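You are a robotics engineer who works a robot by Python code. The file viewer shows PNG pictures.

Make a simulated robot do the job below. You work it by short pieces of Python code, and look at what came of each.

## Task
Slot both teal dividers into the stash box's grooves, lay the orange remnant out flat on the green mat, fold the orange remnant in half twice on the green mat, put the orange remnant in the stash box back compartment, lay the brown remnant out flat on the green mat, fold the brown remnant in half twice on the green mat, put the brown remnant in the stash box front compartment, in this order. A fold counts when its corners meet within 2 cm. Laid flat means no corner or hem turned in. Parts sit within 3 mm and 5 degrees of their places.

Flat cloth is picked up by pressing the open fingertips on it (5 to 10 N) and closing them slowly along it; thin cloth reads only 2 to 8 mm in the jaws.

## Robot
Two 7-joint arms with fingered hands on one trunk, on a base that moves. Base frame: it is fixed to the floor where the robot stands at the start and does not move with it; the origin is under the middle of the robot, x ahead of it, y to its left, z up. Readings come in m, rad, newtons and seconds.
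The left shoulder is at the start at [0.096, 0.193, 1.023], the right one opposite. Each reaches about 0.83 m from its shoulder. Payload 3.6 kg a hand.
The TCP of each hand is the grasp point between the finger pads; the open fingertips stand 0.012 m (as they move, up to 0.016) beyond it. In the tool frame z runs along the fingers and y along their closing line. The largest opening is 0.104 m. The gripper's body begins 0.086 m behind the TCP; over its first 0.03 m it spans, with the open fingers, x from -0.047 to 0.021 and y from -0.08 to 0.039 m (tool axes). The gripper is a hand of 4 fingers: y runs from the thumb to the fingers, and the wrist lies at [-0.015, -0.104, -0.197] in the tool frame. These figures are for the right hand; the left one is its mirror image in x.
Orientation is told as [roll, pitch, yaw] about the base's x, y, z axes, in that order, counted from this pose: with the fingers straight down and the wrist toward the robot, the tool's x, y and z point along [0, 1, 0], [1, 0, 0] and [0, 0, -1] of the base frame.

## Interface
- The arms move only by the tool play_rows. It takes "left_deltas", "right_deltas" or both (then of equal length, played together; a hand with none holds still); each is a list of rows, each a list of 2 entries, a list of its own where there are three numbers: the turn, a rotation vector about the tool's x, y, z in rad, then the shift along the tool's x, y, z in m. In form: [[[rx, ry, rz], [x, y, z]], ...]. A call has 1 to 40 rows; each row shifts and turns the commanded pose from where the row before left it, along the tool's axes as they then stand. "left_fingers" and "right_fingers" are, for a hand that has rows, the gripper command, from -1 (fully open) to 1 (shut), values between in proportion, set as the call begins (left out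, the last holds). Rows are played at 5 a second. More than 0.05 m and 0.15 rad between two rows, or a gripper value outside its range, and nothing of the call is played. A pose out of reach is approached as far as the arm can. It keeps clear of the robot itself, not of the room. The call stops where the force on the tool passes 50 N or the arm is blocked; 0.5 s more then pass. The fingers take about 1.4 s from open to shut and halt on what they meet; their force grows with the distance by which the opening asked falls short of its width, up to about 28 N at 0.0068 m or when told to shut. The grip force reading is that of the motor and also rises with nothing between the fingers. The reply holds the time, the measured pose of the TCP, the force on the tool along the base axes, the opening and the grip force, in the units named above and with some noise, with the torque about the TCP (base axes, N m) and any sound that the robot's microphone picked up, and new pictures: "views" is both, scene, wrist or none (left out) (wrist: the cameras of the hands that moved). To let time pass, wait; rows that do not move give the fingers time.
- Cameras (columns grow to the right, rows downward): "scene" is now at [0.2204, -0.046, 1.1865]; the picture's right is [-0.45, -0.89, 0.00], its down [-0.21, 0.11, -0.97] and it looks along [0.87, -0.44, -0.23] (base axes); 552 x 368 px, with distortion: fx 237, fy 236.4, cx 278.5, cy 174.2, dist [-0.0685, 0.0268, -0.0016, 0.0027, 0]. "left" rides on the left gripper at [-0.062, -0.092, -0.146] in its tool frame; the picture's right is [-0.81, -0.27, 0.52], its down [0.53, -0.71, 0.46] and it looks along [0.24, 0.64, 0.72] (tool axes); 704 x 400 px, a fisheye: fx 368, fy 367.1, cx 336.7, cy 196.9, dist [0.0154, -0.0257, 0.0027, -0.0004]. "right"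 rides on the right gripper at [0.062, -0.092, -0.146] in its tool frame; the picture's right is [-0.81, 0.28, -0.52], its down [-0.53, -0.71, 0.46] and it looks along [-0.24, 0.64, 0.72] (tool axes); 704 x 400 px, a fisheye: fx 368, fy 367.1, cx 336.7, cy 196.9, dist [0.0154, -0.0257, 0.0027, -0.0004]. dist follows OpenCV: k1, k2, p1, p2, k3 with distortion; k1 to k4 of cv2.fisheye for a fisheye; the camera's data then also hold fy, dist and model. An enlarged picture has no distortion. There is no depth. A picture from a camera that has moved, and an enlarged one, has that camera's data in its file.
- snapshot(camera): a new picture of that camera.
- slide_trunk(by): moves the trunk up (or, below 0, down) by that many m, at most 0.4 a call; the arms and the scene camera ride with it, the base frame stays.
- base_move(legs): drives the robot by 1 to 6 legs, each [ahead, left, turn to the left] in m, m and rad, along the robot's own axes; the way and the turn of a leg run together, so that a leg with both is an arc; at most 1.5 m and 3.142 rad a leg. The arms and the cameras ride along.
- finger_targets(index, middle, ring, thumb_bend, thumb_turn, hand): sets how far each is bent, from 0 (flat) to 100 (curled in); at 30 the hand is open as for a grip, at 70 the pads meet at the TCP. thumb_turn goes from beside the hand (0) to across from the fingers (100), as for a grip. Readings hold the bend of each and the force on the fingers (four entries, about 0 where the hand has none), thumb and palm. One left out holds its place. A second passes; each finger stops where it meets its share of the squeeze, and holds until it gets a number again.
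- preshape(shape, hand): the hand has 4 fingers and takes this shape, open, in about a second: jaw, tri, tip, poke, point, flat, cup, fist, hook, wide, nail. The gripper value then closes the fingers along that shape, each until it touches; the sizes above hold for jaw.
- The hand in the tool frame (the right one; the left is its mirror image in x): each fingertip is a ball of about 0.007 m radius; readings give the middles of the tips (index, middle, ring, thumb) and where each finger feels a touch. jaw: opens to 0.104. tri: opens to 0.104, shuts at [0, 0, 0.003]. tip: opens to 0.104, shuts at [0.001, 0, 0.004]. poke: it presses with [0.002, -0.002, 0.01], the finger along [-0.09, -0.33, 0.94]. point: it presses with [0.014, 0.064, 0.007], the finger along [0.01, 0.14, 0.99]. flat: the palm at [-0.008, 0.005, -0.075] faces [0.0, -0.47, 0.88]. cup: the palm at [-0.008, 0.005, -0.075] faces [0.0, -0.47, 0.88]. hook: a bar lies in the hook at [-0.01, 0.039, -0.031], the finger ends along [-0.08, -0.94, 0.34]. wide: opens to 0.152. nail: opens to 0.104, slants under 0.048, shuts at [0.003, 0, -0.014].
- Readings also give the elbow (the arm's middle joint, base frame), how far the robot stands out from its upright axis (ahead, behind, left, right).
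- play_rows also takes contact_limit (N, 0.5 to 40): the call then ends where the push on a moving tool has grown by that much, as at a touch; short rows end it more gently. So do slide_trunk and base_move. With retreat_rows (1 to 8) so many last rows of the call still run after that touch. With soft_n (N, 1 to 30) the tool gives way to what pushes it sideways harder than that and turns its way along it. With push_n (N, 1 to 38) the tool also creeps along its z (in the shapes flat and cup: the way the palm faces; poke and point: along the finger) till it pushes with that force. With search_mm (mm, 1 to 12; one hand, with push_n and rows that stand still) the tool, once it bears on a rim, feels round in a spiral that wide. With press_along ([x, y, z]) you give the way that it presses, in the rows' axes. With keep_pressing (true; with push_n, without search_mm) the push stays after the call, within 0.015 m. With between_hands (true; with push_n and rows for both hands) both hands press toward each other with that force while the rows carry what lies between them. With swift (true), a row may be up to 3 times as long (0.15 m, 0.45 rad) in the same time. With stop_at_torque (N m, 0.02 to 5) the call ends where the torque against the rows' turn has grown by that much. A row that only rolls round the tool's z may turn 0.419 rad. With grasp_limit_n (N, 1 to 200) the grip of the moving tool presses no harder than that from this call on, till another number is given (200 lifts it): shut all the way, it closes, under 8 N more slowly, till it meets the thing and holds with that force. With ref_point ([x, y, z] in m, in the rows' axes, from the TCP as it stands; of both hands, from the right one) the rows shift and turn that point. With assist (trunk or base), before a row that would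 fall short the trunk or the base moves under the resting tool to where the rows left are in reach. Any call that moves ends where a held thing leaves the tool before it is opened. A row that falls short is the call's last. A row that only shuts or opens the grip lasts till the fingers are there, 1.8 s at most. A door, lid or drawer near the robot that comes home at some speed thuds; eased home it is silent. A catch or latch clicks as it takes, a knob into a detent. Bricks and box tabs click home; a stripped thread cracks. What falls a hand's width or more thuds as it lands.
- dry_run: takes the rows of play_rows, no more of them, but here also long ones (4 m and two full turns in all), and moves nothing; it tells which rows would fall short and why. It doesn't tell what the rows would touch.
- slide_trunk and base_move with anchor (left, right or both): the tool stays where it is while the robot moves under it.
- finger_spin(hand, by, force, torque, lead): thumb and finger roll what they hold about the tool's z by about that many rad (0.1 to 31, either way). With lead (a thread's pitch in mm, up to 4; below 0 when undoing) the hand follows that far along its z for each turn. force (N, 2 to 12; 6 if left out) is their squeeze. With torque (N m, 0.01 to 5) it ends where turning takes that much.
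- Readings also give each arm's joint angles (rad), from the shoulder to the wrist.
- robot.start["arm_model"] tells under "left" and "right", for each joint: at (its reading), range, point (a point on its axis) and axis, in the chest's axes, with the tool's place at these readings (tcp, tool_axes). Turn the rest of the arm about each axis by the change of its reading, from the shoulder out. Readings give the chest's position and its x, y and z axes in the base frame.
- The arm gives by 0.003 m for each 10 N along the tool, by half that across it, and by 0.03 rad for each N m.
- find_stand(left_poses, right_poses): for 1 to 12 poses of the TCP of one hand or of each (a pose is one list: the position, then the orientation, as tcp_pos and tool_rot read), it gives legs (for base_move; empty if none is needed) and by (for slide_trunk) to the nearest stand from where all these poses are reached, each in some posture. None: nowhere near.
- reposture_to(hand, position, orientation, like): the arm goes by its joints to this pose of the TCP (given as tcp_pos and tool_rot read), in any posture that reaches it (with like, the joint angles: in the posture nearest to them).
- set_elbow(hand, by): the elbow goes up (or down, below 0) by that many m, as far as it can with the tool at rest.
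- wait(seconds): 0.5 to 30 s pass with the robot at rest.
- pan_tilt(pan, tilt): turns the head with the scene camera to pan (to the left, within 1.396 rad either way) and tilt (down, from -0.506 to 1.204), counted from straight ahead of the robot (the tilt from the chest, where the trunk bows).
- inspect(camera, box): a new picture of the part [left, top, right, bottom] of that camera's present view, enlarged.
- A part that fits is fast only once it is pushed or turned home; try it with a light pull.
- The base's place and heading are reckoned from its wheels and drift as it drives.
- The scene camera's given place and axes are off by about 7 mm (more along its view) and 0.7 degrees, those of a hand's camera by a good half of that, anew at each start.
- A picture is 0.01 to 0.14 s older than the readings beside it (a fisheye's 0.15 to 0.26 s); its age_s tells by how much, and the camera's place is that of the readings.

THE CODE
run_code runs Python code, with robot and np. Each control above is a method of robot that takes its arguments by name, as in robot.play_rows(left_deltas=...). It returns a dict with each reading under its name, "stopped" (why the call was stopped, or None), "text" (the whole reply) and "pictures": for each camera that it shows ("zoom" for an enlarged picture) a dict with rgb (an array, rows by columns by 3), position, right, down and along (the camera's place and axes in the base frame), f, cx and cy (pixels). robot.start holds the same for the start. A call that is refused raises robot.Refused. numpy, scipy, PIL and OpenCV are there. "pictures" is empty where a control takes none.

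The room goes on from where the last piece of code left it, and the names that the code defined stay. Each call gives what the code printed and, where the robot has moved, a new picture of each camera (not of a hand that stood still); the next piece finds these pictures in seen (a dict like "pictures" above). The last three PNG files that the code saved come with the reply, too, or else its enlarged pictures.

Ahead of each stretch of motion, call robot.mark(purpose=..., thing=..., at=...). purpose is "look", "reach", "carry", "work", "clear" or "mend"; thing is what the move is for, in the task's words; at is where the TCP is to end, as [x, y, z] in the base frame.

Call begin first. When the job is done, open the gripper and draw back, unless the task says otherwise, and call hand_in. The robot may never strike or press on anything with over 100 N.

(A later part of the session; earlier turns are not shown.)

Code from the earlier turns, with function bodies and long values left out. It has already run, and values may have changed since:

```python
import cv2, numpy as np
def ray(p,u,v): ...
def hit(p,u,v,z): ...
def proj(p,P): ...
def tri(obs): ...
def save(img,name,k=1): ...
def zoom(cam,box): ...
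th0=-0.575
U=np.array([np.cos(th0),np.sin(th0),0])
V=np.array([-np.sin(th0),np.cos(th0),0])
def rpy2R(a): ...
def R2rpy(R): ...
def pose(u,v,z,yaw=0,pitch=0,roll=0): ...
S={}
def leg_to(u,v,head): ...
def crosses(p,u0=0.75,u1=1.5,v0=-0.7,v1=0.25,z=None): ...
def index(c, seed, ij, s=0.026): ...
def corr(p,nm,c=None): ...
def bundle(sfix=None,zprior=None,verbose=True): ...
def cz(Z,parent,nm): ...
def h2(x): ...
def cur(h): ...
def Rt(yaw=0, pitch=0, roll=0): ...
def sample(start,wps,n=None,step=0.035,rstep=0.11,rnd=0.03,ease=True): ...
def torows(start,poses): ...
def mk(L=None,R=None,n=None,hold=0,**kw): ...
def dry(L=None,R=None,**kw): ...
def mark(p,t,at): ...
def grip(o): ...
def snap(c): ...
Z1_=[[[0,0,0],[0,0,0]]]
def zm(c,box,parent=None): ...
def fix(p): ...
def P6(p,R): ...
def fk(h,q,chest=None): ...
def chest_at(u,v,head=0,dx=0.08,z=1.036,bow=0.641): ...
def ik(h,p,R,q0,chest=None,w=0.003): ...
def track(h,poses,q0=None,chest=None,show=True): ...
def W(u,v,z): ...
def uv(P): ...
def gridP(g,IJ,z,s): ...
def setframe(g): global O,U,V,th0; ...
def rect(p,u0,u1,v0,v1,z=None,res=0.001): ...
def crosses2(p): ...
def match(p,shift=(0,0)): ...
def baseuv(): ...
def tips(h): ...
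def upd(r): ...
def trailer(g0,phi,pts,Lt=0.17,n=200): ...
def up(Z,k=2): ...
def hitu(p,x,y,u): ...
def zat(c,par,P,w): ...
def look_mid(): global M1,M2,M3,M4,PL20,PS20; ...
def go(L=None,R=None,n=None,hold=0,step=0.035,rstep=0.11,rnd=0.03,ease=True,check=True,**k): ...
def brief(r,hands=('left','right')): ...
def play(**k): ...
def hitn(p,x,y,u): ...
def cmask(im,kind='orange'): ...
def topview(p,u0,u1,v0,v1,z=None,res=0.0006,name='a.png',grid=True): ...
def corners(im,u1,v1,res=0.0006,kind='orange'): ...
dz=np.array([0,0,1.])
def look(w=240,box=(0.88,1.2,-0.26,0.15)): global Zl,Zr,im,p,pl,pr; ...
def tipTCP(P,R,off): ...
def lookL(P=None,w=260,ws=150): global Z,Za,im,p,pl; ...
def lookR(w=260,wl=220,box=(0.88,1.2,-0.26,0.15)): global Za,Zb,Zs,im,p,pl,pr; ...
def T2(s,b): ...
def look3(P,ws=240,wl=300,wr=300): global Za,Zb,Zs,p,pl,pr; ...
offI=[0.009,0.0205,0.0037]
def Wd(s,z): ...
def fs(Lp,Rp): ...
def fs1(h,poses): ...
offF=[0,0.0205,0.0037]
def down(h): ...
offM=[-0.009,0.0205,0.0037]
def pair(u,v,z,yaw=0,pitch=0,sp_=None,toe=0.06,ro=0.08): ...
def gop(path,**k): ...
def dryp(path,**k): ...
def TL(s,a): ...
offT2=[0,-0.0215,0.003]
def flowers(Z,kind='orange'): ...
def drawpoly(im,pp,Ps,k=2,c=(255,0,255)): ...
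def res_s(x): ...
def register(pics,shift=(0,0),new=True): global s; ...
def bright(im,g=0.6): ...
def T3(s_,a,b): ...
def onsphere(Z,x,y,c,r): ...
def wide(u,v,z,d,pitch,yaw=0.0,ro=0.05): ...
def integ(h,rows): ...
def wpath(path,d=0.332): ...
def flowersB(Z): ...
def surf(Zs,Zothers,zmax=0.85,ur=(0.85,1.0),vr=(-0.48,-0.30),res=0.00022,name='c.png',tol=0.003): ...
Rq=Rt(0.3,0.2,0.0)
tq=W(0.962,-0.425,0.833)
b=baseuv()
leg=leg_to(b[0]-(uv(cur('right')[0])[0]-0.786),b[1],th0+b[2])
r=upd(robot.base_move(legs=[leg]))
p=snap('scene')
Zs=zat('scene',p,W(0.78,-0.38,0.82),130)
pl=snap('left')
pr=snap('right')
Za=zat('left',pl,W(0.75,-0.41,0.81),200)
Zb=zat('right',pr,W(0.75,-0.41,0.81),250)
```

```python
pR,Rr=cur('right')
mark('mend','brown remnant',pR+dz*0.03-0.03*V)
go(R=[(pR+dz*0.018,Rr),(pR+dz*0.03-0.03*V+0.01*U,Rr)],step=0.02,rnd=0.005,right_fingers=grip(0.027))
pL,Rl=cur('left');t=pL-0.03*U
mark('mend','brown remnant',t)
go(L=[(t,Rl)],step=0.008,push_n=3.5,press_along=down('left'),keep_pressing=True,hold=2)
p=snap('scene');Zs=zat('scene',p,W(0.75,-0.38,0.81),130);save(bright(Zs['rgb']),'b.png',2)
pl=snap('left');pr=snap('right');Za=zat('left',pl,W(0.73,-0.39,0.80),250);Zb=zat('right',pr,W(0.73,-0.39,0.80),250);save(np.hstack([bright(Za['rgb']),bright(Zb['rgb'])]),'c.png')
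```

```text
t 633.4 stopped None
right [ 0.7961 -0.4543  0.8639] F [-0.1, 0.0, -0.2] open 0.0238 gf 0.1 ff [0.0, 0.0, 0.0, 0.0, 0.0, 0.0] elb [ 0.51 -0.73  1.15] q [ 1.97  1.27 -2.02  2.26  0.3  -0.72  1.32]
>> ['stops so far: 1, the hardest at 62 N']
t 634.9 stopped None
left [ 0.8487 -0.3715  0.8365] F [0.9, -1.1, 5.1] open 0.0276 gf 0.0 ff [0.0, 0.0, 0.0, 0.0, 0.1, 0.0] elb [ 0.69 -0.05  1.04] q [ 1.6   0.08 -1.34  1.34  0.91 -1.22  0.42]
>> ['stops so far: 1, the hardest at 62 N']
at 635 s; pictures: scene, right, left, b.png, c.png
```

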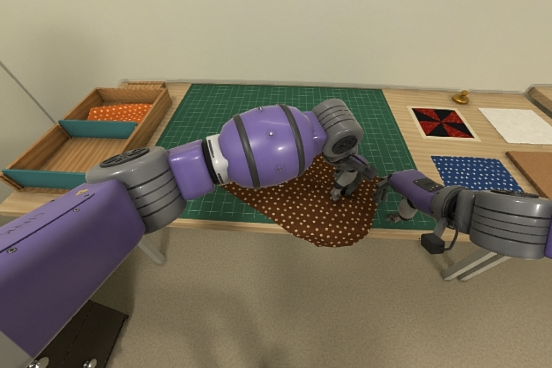

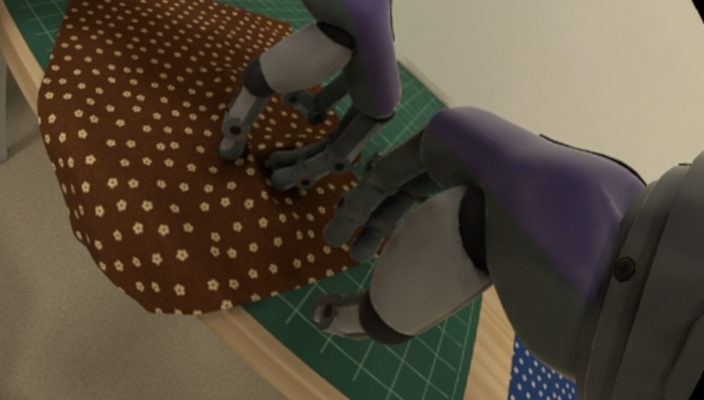

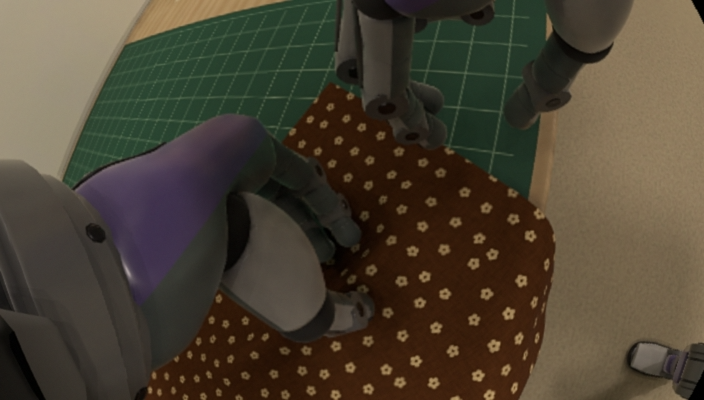

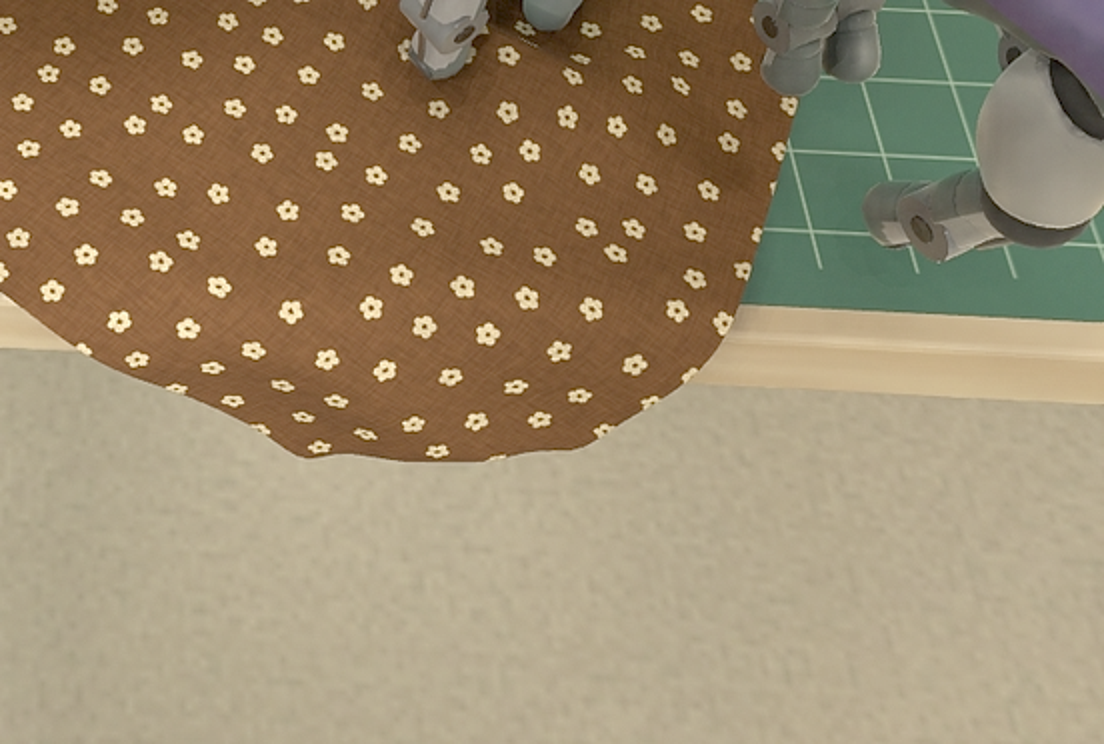

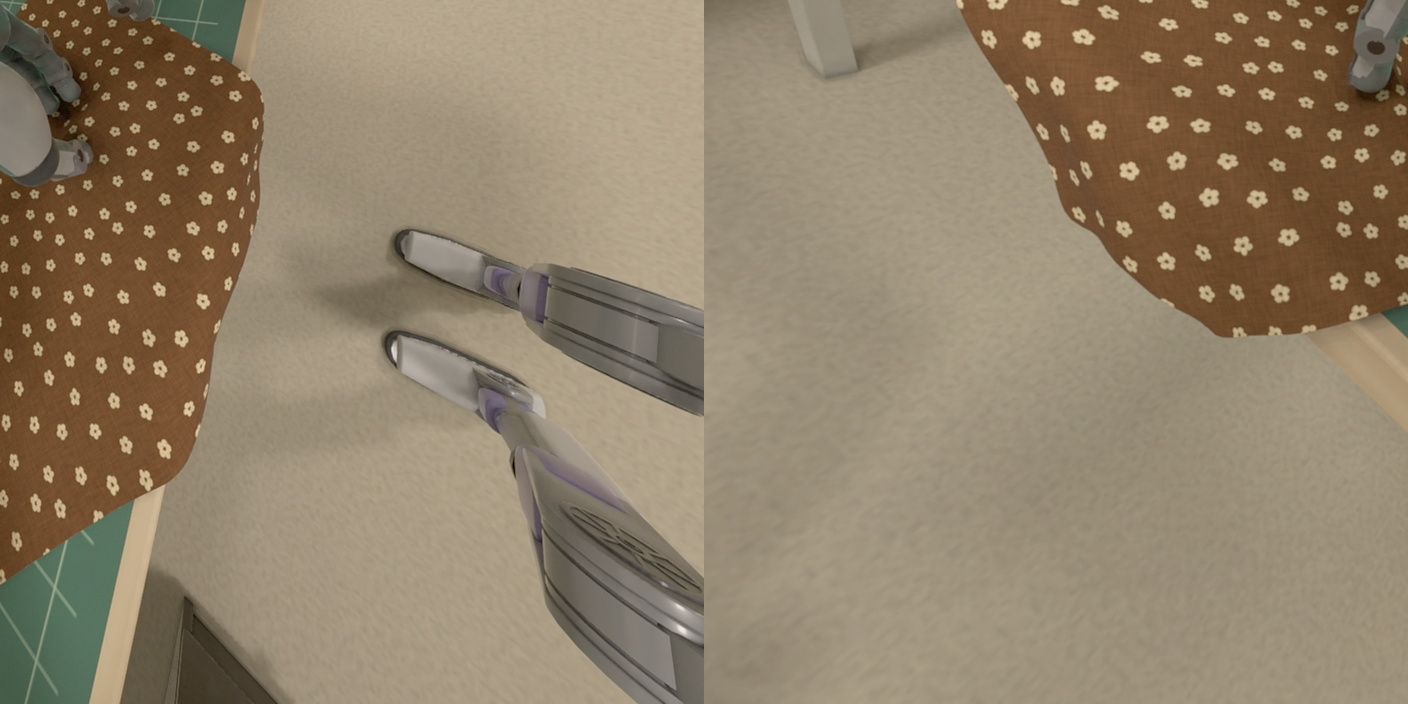

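```python
b=baseuv();leg=leg_to(b[0]+0.12,b[1],th0+b[2]);print(leg)
mark('mend','brown remnant',cur('left')[0]+0.12*U)
r=upd(robot.base_move(legs=[leg],contact_limit=12));brief(r,['left','right']);print(baseuv(),r['stopped'])
p=snap('scene');Zs=zat('scene',p,W(0.86,-0.30,0.82),300);save(bright(Zs['rgb']),'b.png',2)
pl=snap('left');pr=snap('right');Za=zat('left',pl,W(0.8,-0.39,0.82),250);Zb=zat('right',pr,W(0.8,-0.39,0.82),250);save(np.hstack([bright(Za['rgb']),bright(Zb['rgb'])]),'c.png')
```

```text
[0.11999476048632977, 0.0011213633792592562, 0.0]
t 639.7 stopped None
left [ 0.9701 -0.3706  0.8378] F [1.5, 0.6, 5.1] open 0.0267 gf 0.0 ff [0.0, 0.0, 0.0, 0.0, 0.0, 0.1] elb [ 0.81 -0.06  1.04] q [ 1.6   0.08 -1.34  1.34  0.91 -1.22  0.42]
right [ 0.9156 -0.4535  0.8638] F [0.3, -0.1, -0.3] open 0.0239 gf 0.0 ff [0.1, 0.1, 0.1, 0.0, 0.0, 0.0] elb [ 0.63 -0.73  1.15] q [ 1.97  1.27 -2.02  2.26  0.3  -0.72  1.32]
[ 0.4541 -0.2455 -0.0073] None
at 640 s; pictures: scene, right, left, b.png, c.png
```

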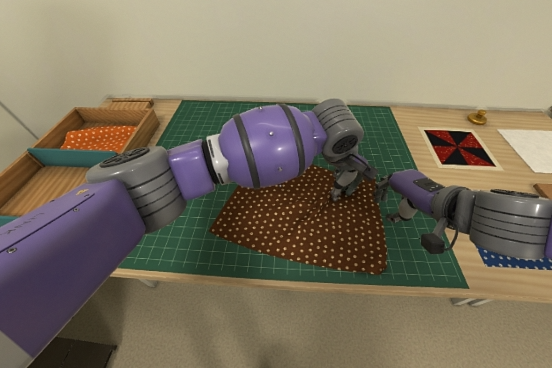

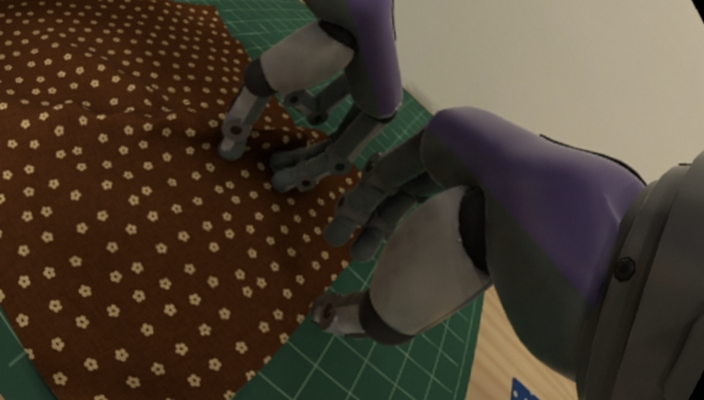

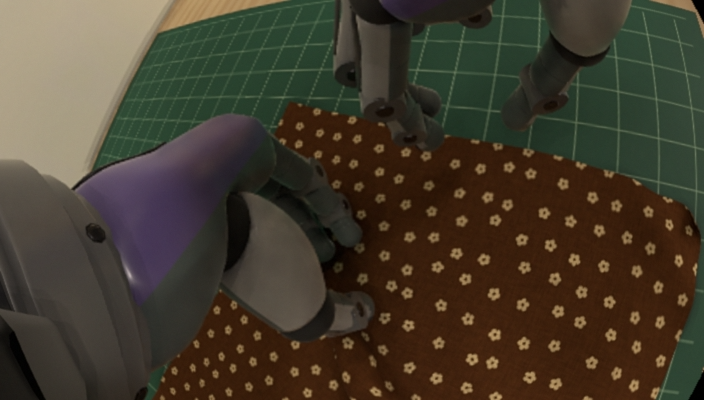

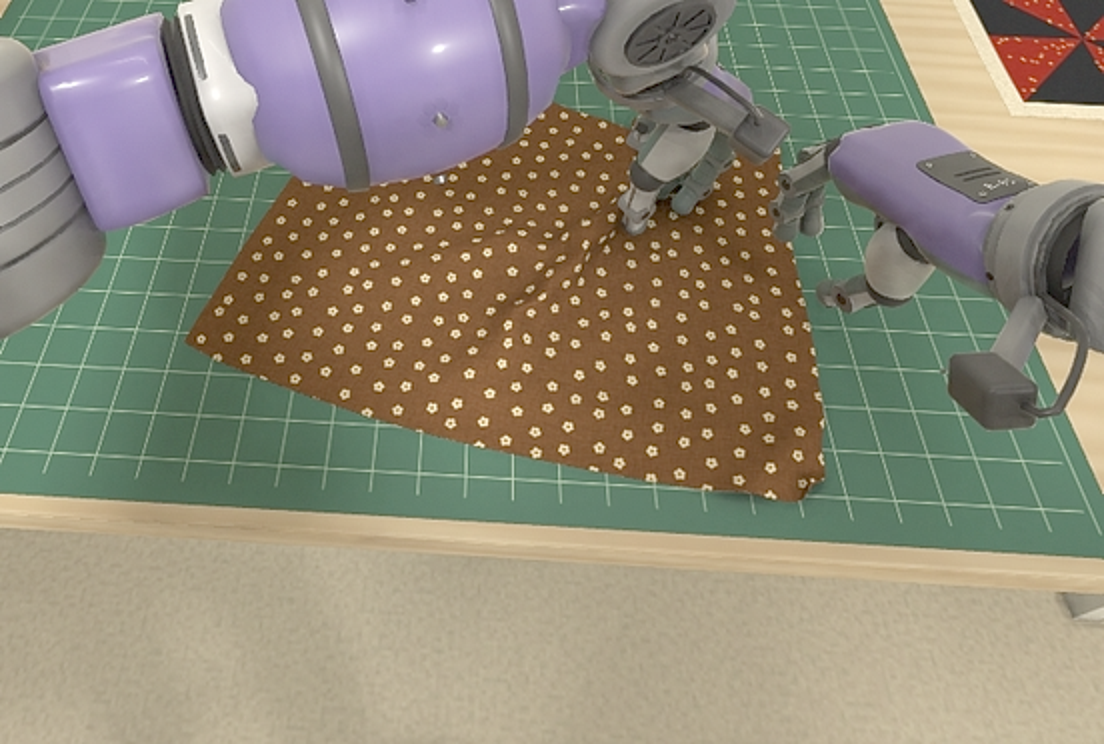

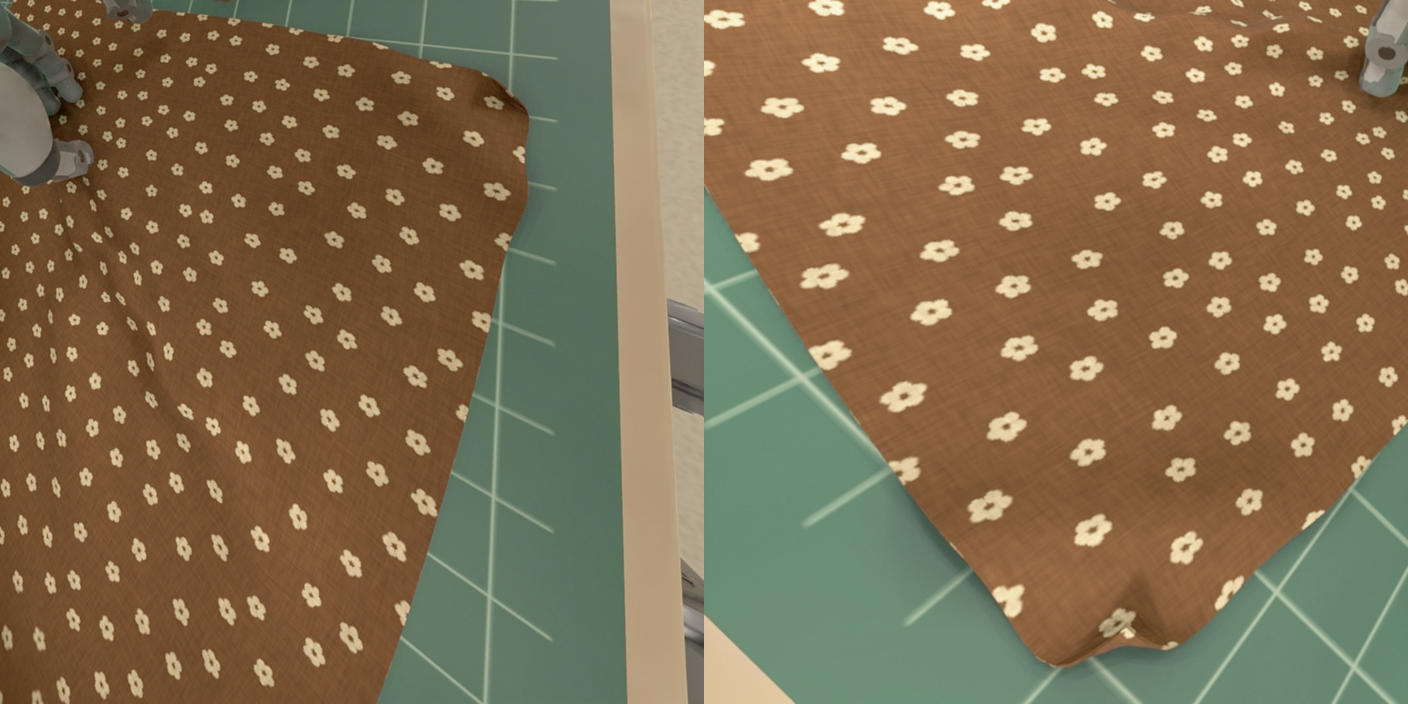

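```python
p=snap('scene');register([p]);p=fix(p)
print(baseuv())
for h in ('left','right'):
    print(h,uv(cur(h)[0]))
save(p['rgb'],'s.png',2)
im=topview(p,0.72,1.40,-0.65,0.2,name='top.png')
```

```text
scene 383 93 seen minus expected mm [-0.2075  0.675 ] [0. 0.] [22. 28.]
g [1.3547 0.1371 0.0009] rms 0.2118892008750054
[ 0.454  -0.2454 -0.0087]
left [ 0.9698 -0.3712  0.8378]
right [ 0.9152 -0.4541  0.8638]
at 640 s; pictures: s.png, top.png
```

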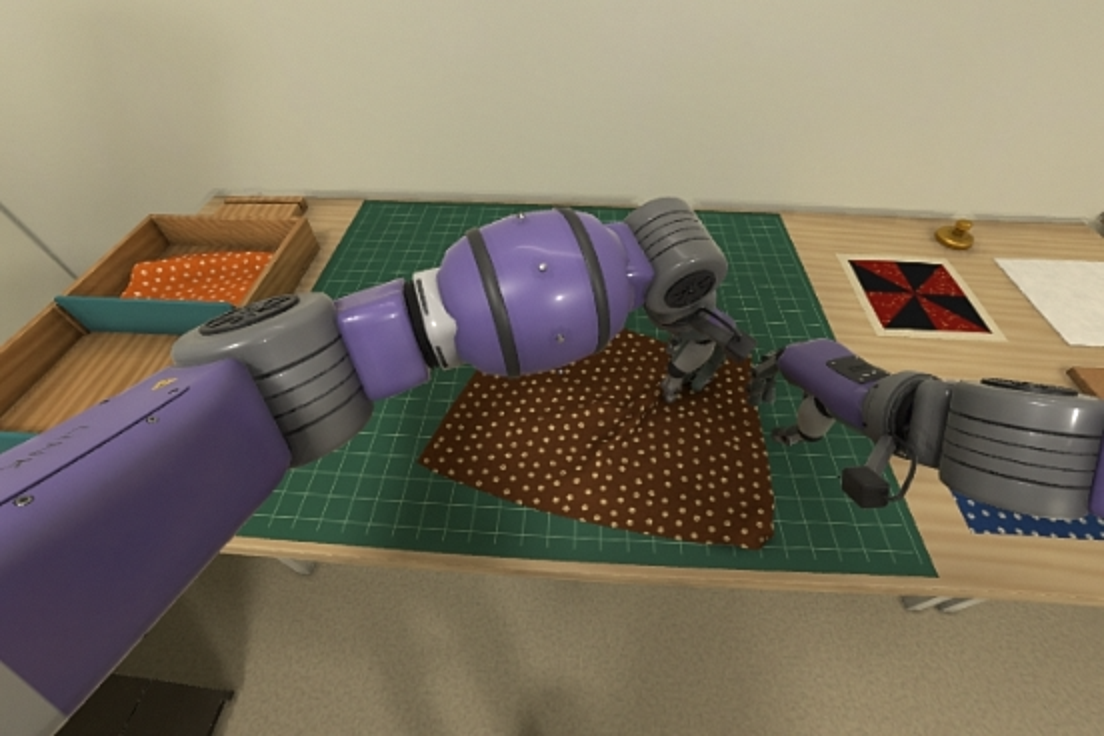

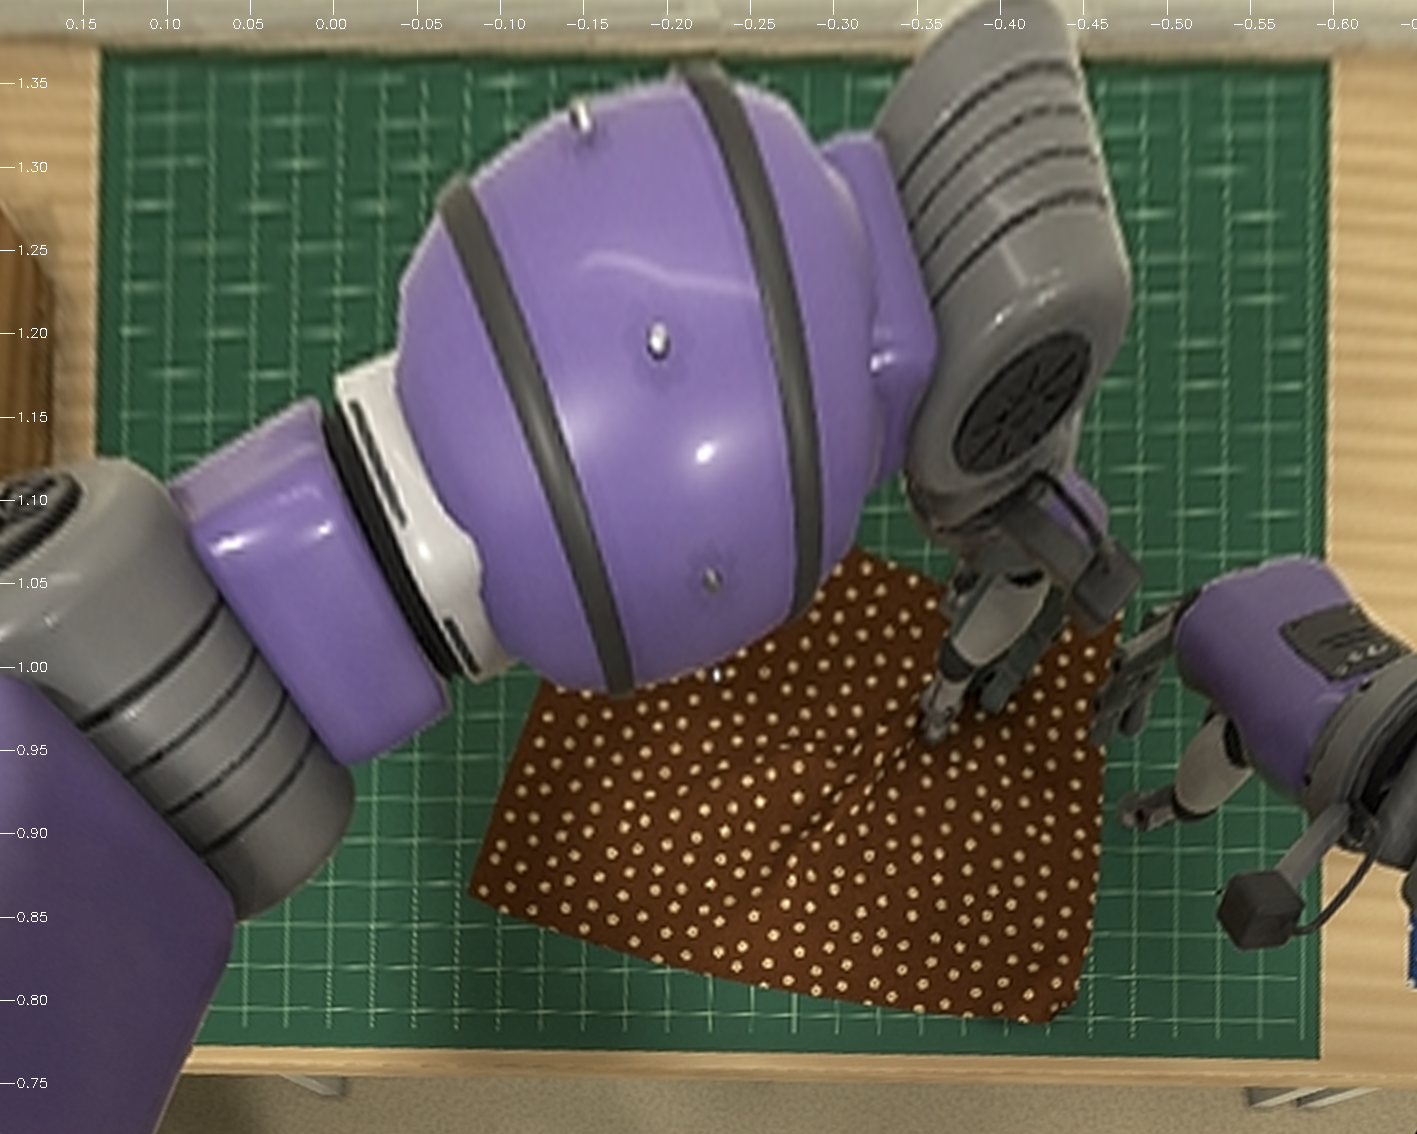

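```python
look3(W(0.80,-0.43,0.825),ws=60,wl=120,wr=120)
print(offF,offI,offM,offT2)
save(np.hstack([pl['rgb'],pr['rgb']]),'c.png')
```

```text
[0, 0.0205, 0.0037] [0.009, 0.0205, 0.0037] [-0.009, 0.0205, 0.0037] [0, -0.0215, 0.003]
at 640 s; pictures: a.png, b.png, c.png
```

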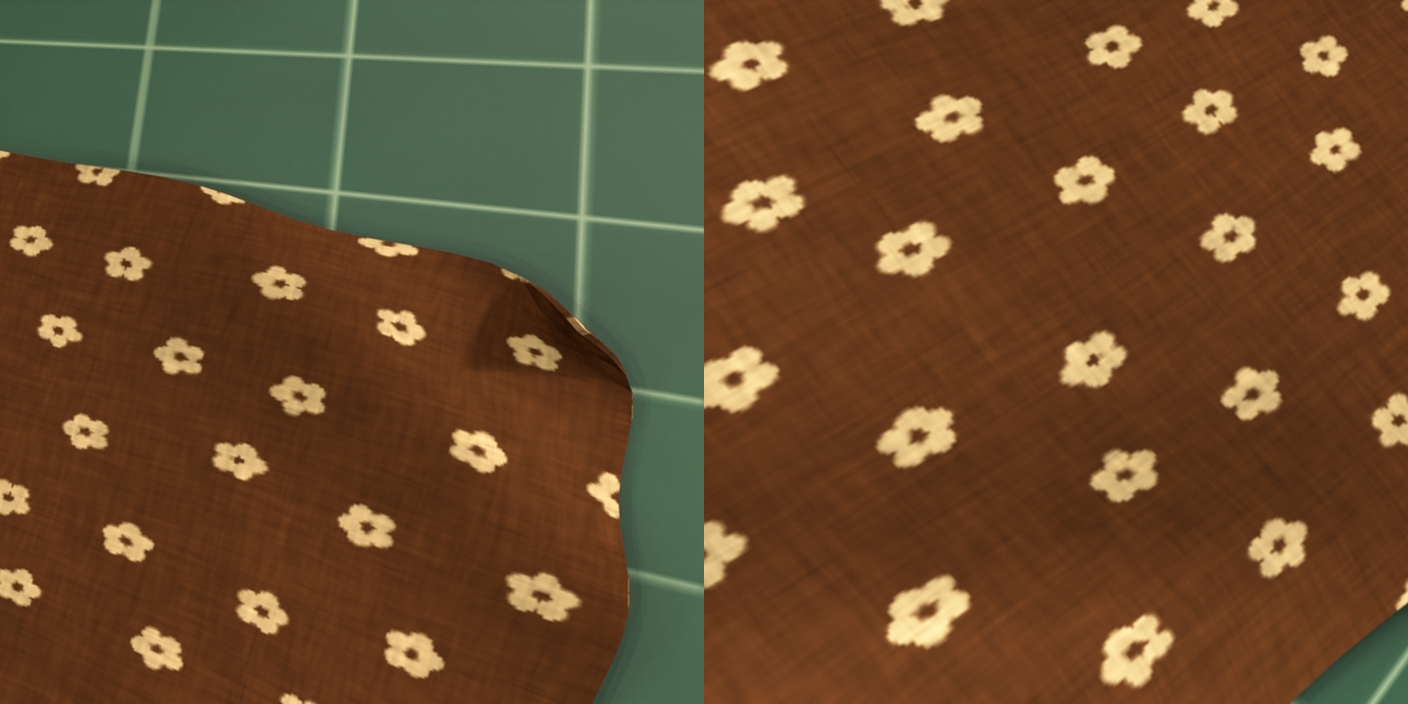

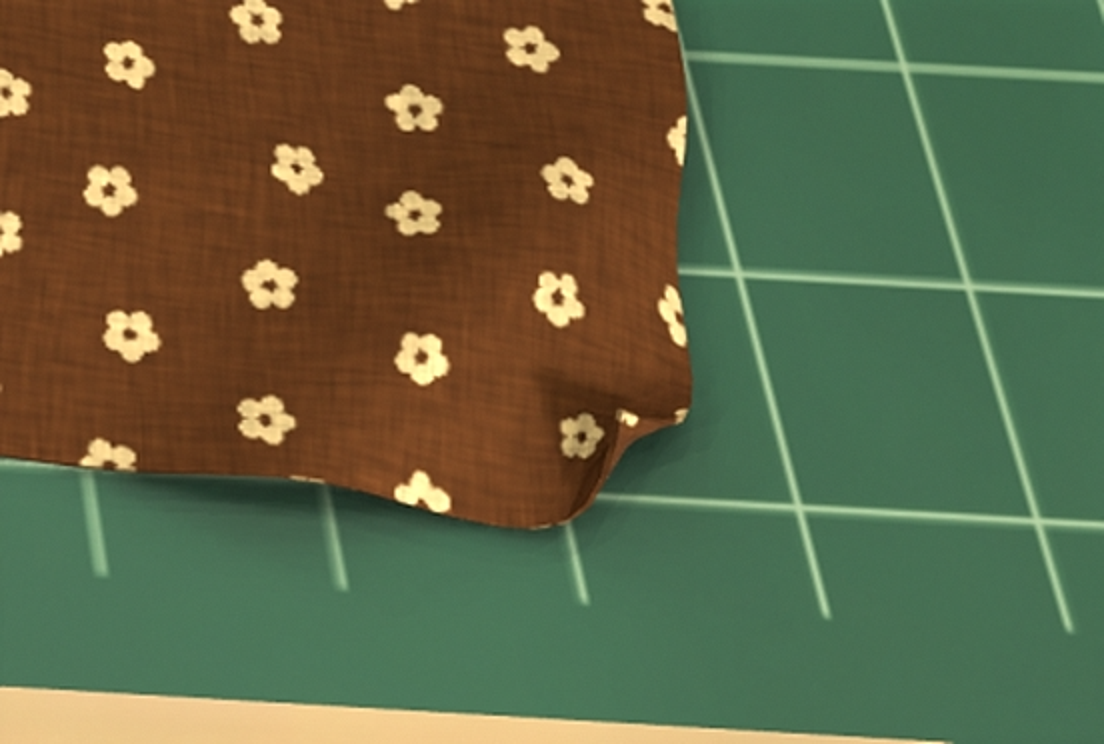

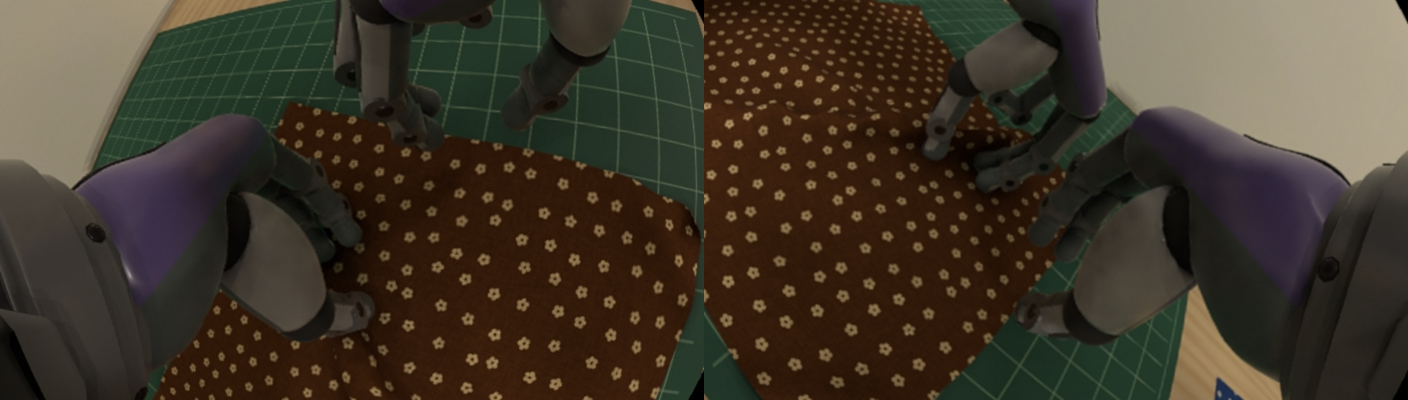

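```python
print('tip',TL((622,408),(522,280)))
print('flower',TL((581,436),(533,352)),TL((421,357),(477,451)),TL((558,298),(400,327)))
print('base1',TL((560,524),(632,390)),'base2',TL((688,415),(505,268)))
tips('right')
for yaw,pit in ((0.3,-0.2),(0.3,-0.35),(0.6,-0.35),(0.0,-0.35),(-0.3,-0.35),(-0.6,-0.2)):
    Rs=Rt(yaw,pit,0.08)
    a=mk(R=[(W(0.83,-0.41,0.862),Rs),(W(0.812,-0.42,0.836),Rs),(W(0.775,-0.455,0.836),Rs)])
    print(yaw,pit,robot.dry_run(**a)['text'][:200])
```

```text
tip (array([ 0.7965, -0.4377,  0.8272]), [0.0018, 0.0018])
flower (array([ 0.7937, -0.4304,  0.8254]), [0.0008, 0.0008]) (array([ 0.8002, -0.4134,  0.8291]), [0.0009, 0.0009]) (array([ 0.8077, -0.4304,  0.8279]), [0.0009, 0.0009])
base1 (array([ 0.7847, -0.4268,  0.8246]), [0.0003, 0.0003]) base2 (array([ 0.7966, -0.4428,  0.8251]), [0.0007, 0.0007])
tips uv [[0.9321, -0.4395, 0.8645], [0.937, -0.4564, 0.8638], [0.9043, -0.484, 0.9178], [0.8965, -0.46, 0.8561]]
0.3 -0.2 every row is in reach
right fingertips at the last pose, as now bent (base frame): [[0.43, -0.798, 0.828], [0.425, -0.815, 0.827], [0.404, -0.832, 0.89], [0.389, -0.797, 0.836]]
0.3 -0.35 every row is in reach
right fingertips at the last pose, as now bent (base frame): [[0.429, -0.798, 0.826], [0.424, -0.814, 0.824], [0.412, -0.834, 0.889], [0.389, -0.797, 0.839]]
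0.6 -0.35 every row is in reach
right fingertips at the last pose, as now bent (base frame): [[0.427, -0.793, 0.826], [0.427, -0.81, 0.824], [0.421, -0.832, 0.889], [0.388, -0.803, 0.839]]
0.0 -0.35 every row is in reach
right fingertips at the last pose, as now bent (base frame): [[0.429, -0.804, 0.826], [0.42, -0.818, 0.824], [0.403, -0.833, 0.889], [0.392, -0.791, 0.839]]
-0.3 -0.35 every row is in reach
right fingertips at the last pose, as now bent (base frame): [[0.428, -0.81, 0.826], [0.415, -0.82, 0.824], [0.394, -0.83, 0.889], [0.396, -0.786, 0.839]]
-0.6 -0.2 right hand would fall short: row 14, 15 (row 14: joint 4 at its end (1 is at the shoulder); short by 0.007 m and 0.0 rad; the last pose is in reach with the trunk moved by 0.05 m; with assist the robo
at 640 s; pictures: scene
```

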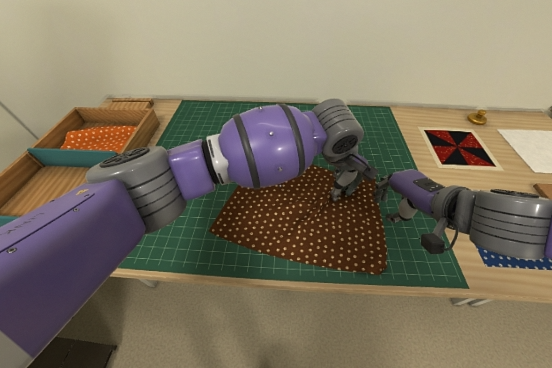

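```python
print('tip',TL((622,408),(572,316)))
Rs=Rt(0.3,-0.3,-0.12)
offI_=np.array(S['right_fingertips'][0]);print(offI_)
P0=tipTCP(W(0.815,-0.414,0.850),Rs,offI_);P1=tipTCP(W(0.806,-0.420,0.8345),Rs,offI_);P2=tipTCP(W(0.7865,-0.4350,0.8315),Rs,offI_)
mark('reach','brown remnant',P1)
r=go(R=[(P0,Rs),(P1,Rs)],rnd=0.008);tips('right')
mark('work','brown remnant',P2)
r=go(R=[(P2,Rs)],n=6,contact_limit=3);tips('right')
look3(W(0.795,-0.43,0.825),ws=70,wl=130,wr=160)
```

```text
tip (array([ 0.7942, -0.4331,  0.833 ]), [0.0001, 0.0001])
[0.0089 0.0202 0.0035]
t 641.6 stopped None
right [ 0.7916 -0.4344  0.8451] F [-0.2, 0.0, -1.1] open 0.0239 gf 0.0 ff [0.0, 0.0, 0.1, 0.0, 0.0, 0.0] elb [ 0.69 -0.7   1.16] q [ 2.05  1.08 -2.07  2.46  0.79 -1.23  1.2 ]
>> ['stops so far: 1, the hardest at 62 N']
tips uv [[0.8062, -0.421, 0.8348], [0.8115, -0.4377, 0.8364], [0.8066, -0.4486, 0.9042], [0.7719, -0.4411, 0.8478]]
t 643.0 stopped None
right [ 0.7744 -0.4455  0.8407] F [1.1, 0.2, 0.7] open 0.0239 gf 0.0 ff [0.0, 0.0, 0.0, 0.0, 0.0, 0.1] elb [ 0.67 -0.72  1.16] q [ 2.03  1.16 -2.09  2.51  0.73 -1.23  1.18]
>> ['right hand out of reach, approached as far as the arm can: row 6 (row 6: joint 4 at its end (1 is at the shoulder); short by 0.004 m and 0.0 rad)', 'stops so far: 1, the hardest at 62 N']
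tips uv [[0.789, -0.4322, 0.8304], [0.7943, -0.4489, 0.8319], [0.7894, -0.4599, 0.8998], [0.7547, -0.4522, 0.8434]]
at 643 s; pictures: scene, right, a.png, b.png
```

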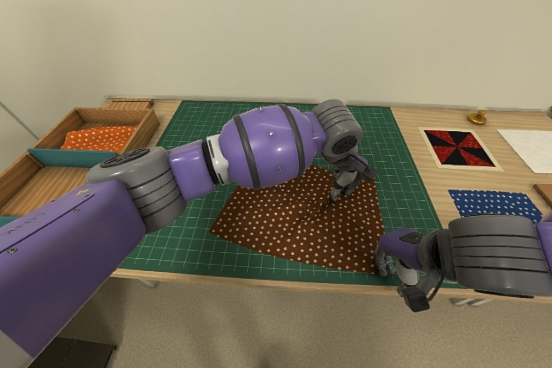

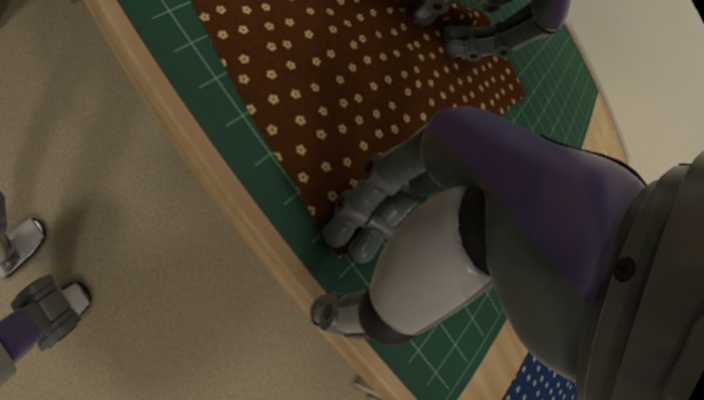

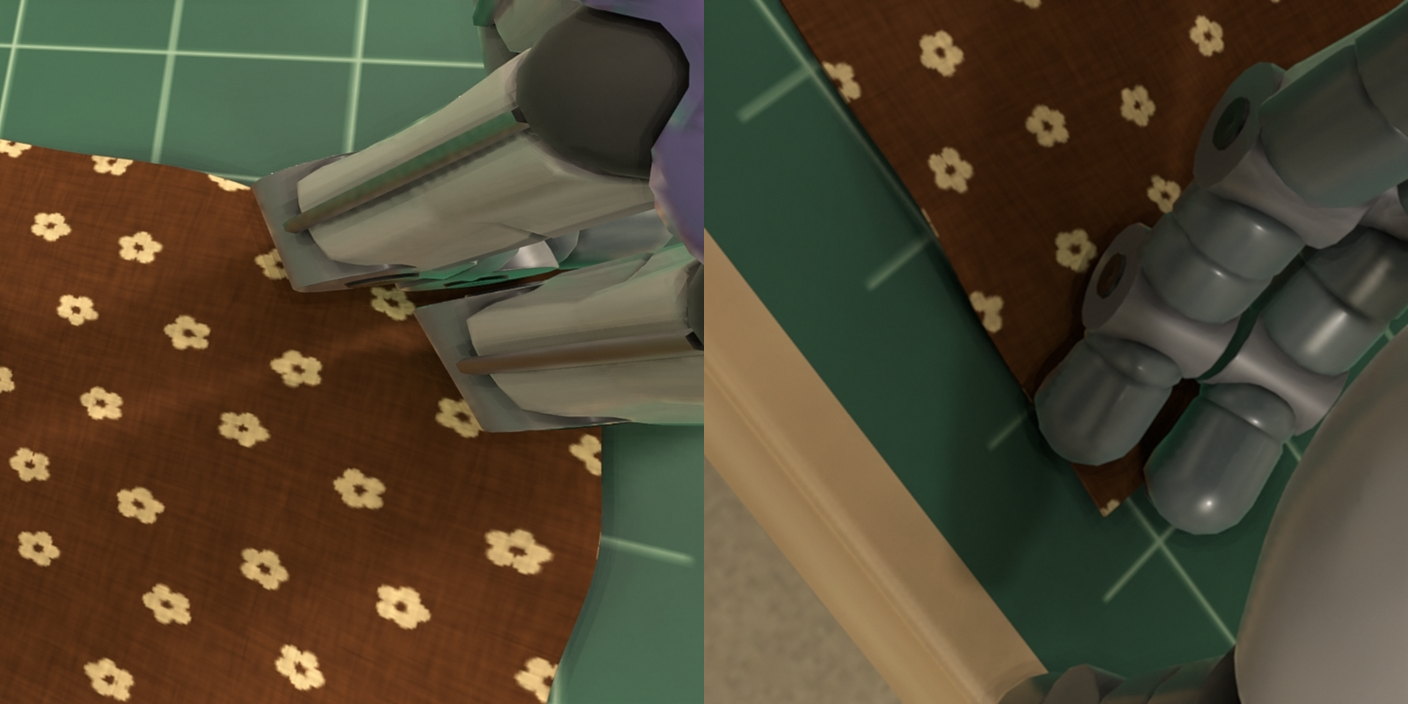

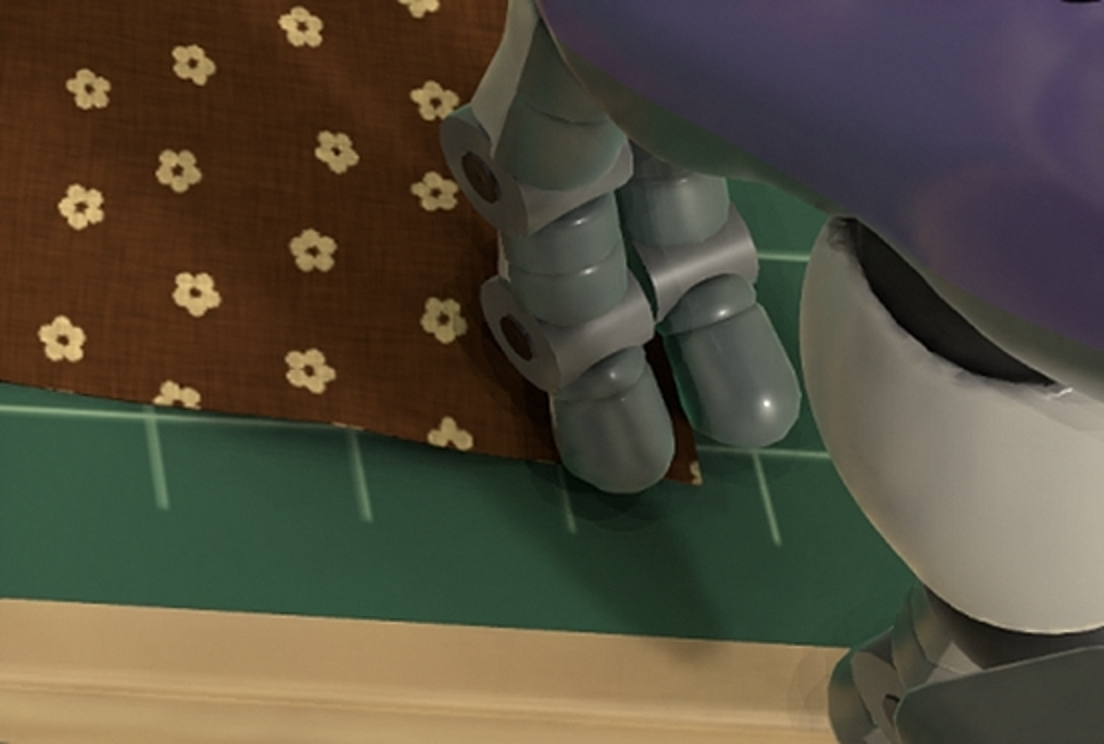

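```python
mark('work','brown remnant',cur('right')[0]-0.003*dz)
r=play(right_deltas=[[[0,0,0],[0,0,0]]]*7,push_n=4,press_along=down('right'),keep_pressing=True);tips('right')
pL=cur('left')[0];RLn=Rt(-0.3,-0.1,-0.05)
tg=W(1.07,-0.16,0.885)
mark('reach','brown remnant',tg)
r=go(L=[(pL+0.03*dz,cur('left')[1]),(tg,RLn)],rnd=0.012)
p=fix(snap('scene'));im=topview(p,0.75,1.25,-0.55,0.0,name='top.png',res=0.0005)
```

```text
t 644.9 stopped None
right [ 0.7762 -0.4441  0.8374] F [-0.2, -1.0, 4.4] open 0.0247 gf 0.0 ff [0.0, 0.0, 0.0, 0.0, 0.1, 0.1] elb [ 0.67 -0.71  1.16] q [ 2.02  1.15 -2.09  2.5   0.72 -1.22  1.19]
>> ['stops so far: 1, the hardest at 62 N']
tips uv [[0.7905, -0.4309, 0.8263], [0.7961, -0.4474, 0.8287], [0.7909, -0.4586, 0.8965], [0.7564, -0.4507, 0.84]]
t 647.4 stopped None
left [ 1.0701 -0.1586  0.8853] F [0.3, 0.0, -0.3] open 0.0275 gf 0.1 ff [0.1, 0.0, 0.1, 0.1, 0.0, 0.0] elb [0.78 0.08 1.06] q [ 1.59  0.53 -1.13  1.46  0.92 -1.22  0.57]
>> ['stops so far: 1, the hardest at 62 N']
at 647 s; pictures: scene, left, top.png
```

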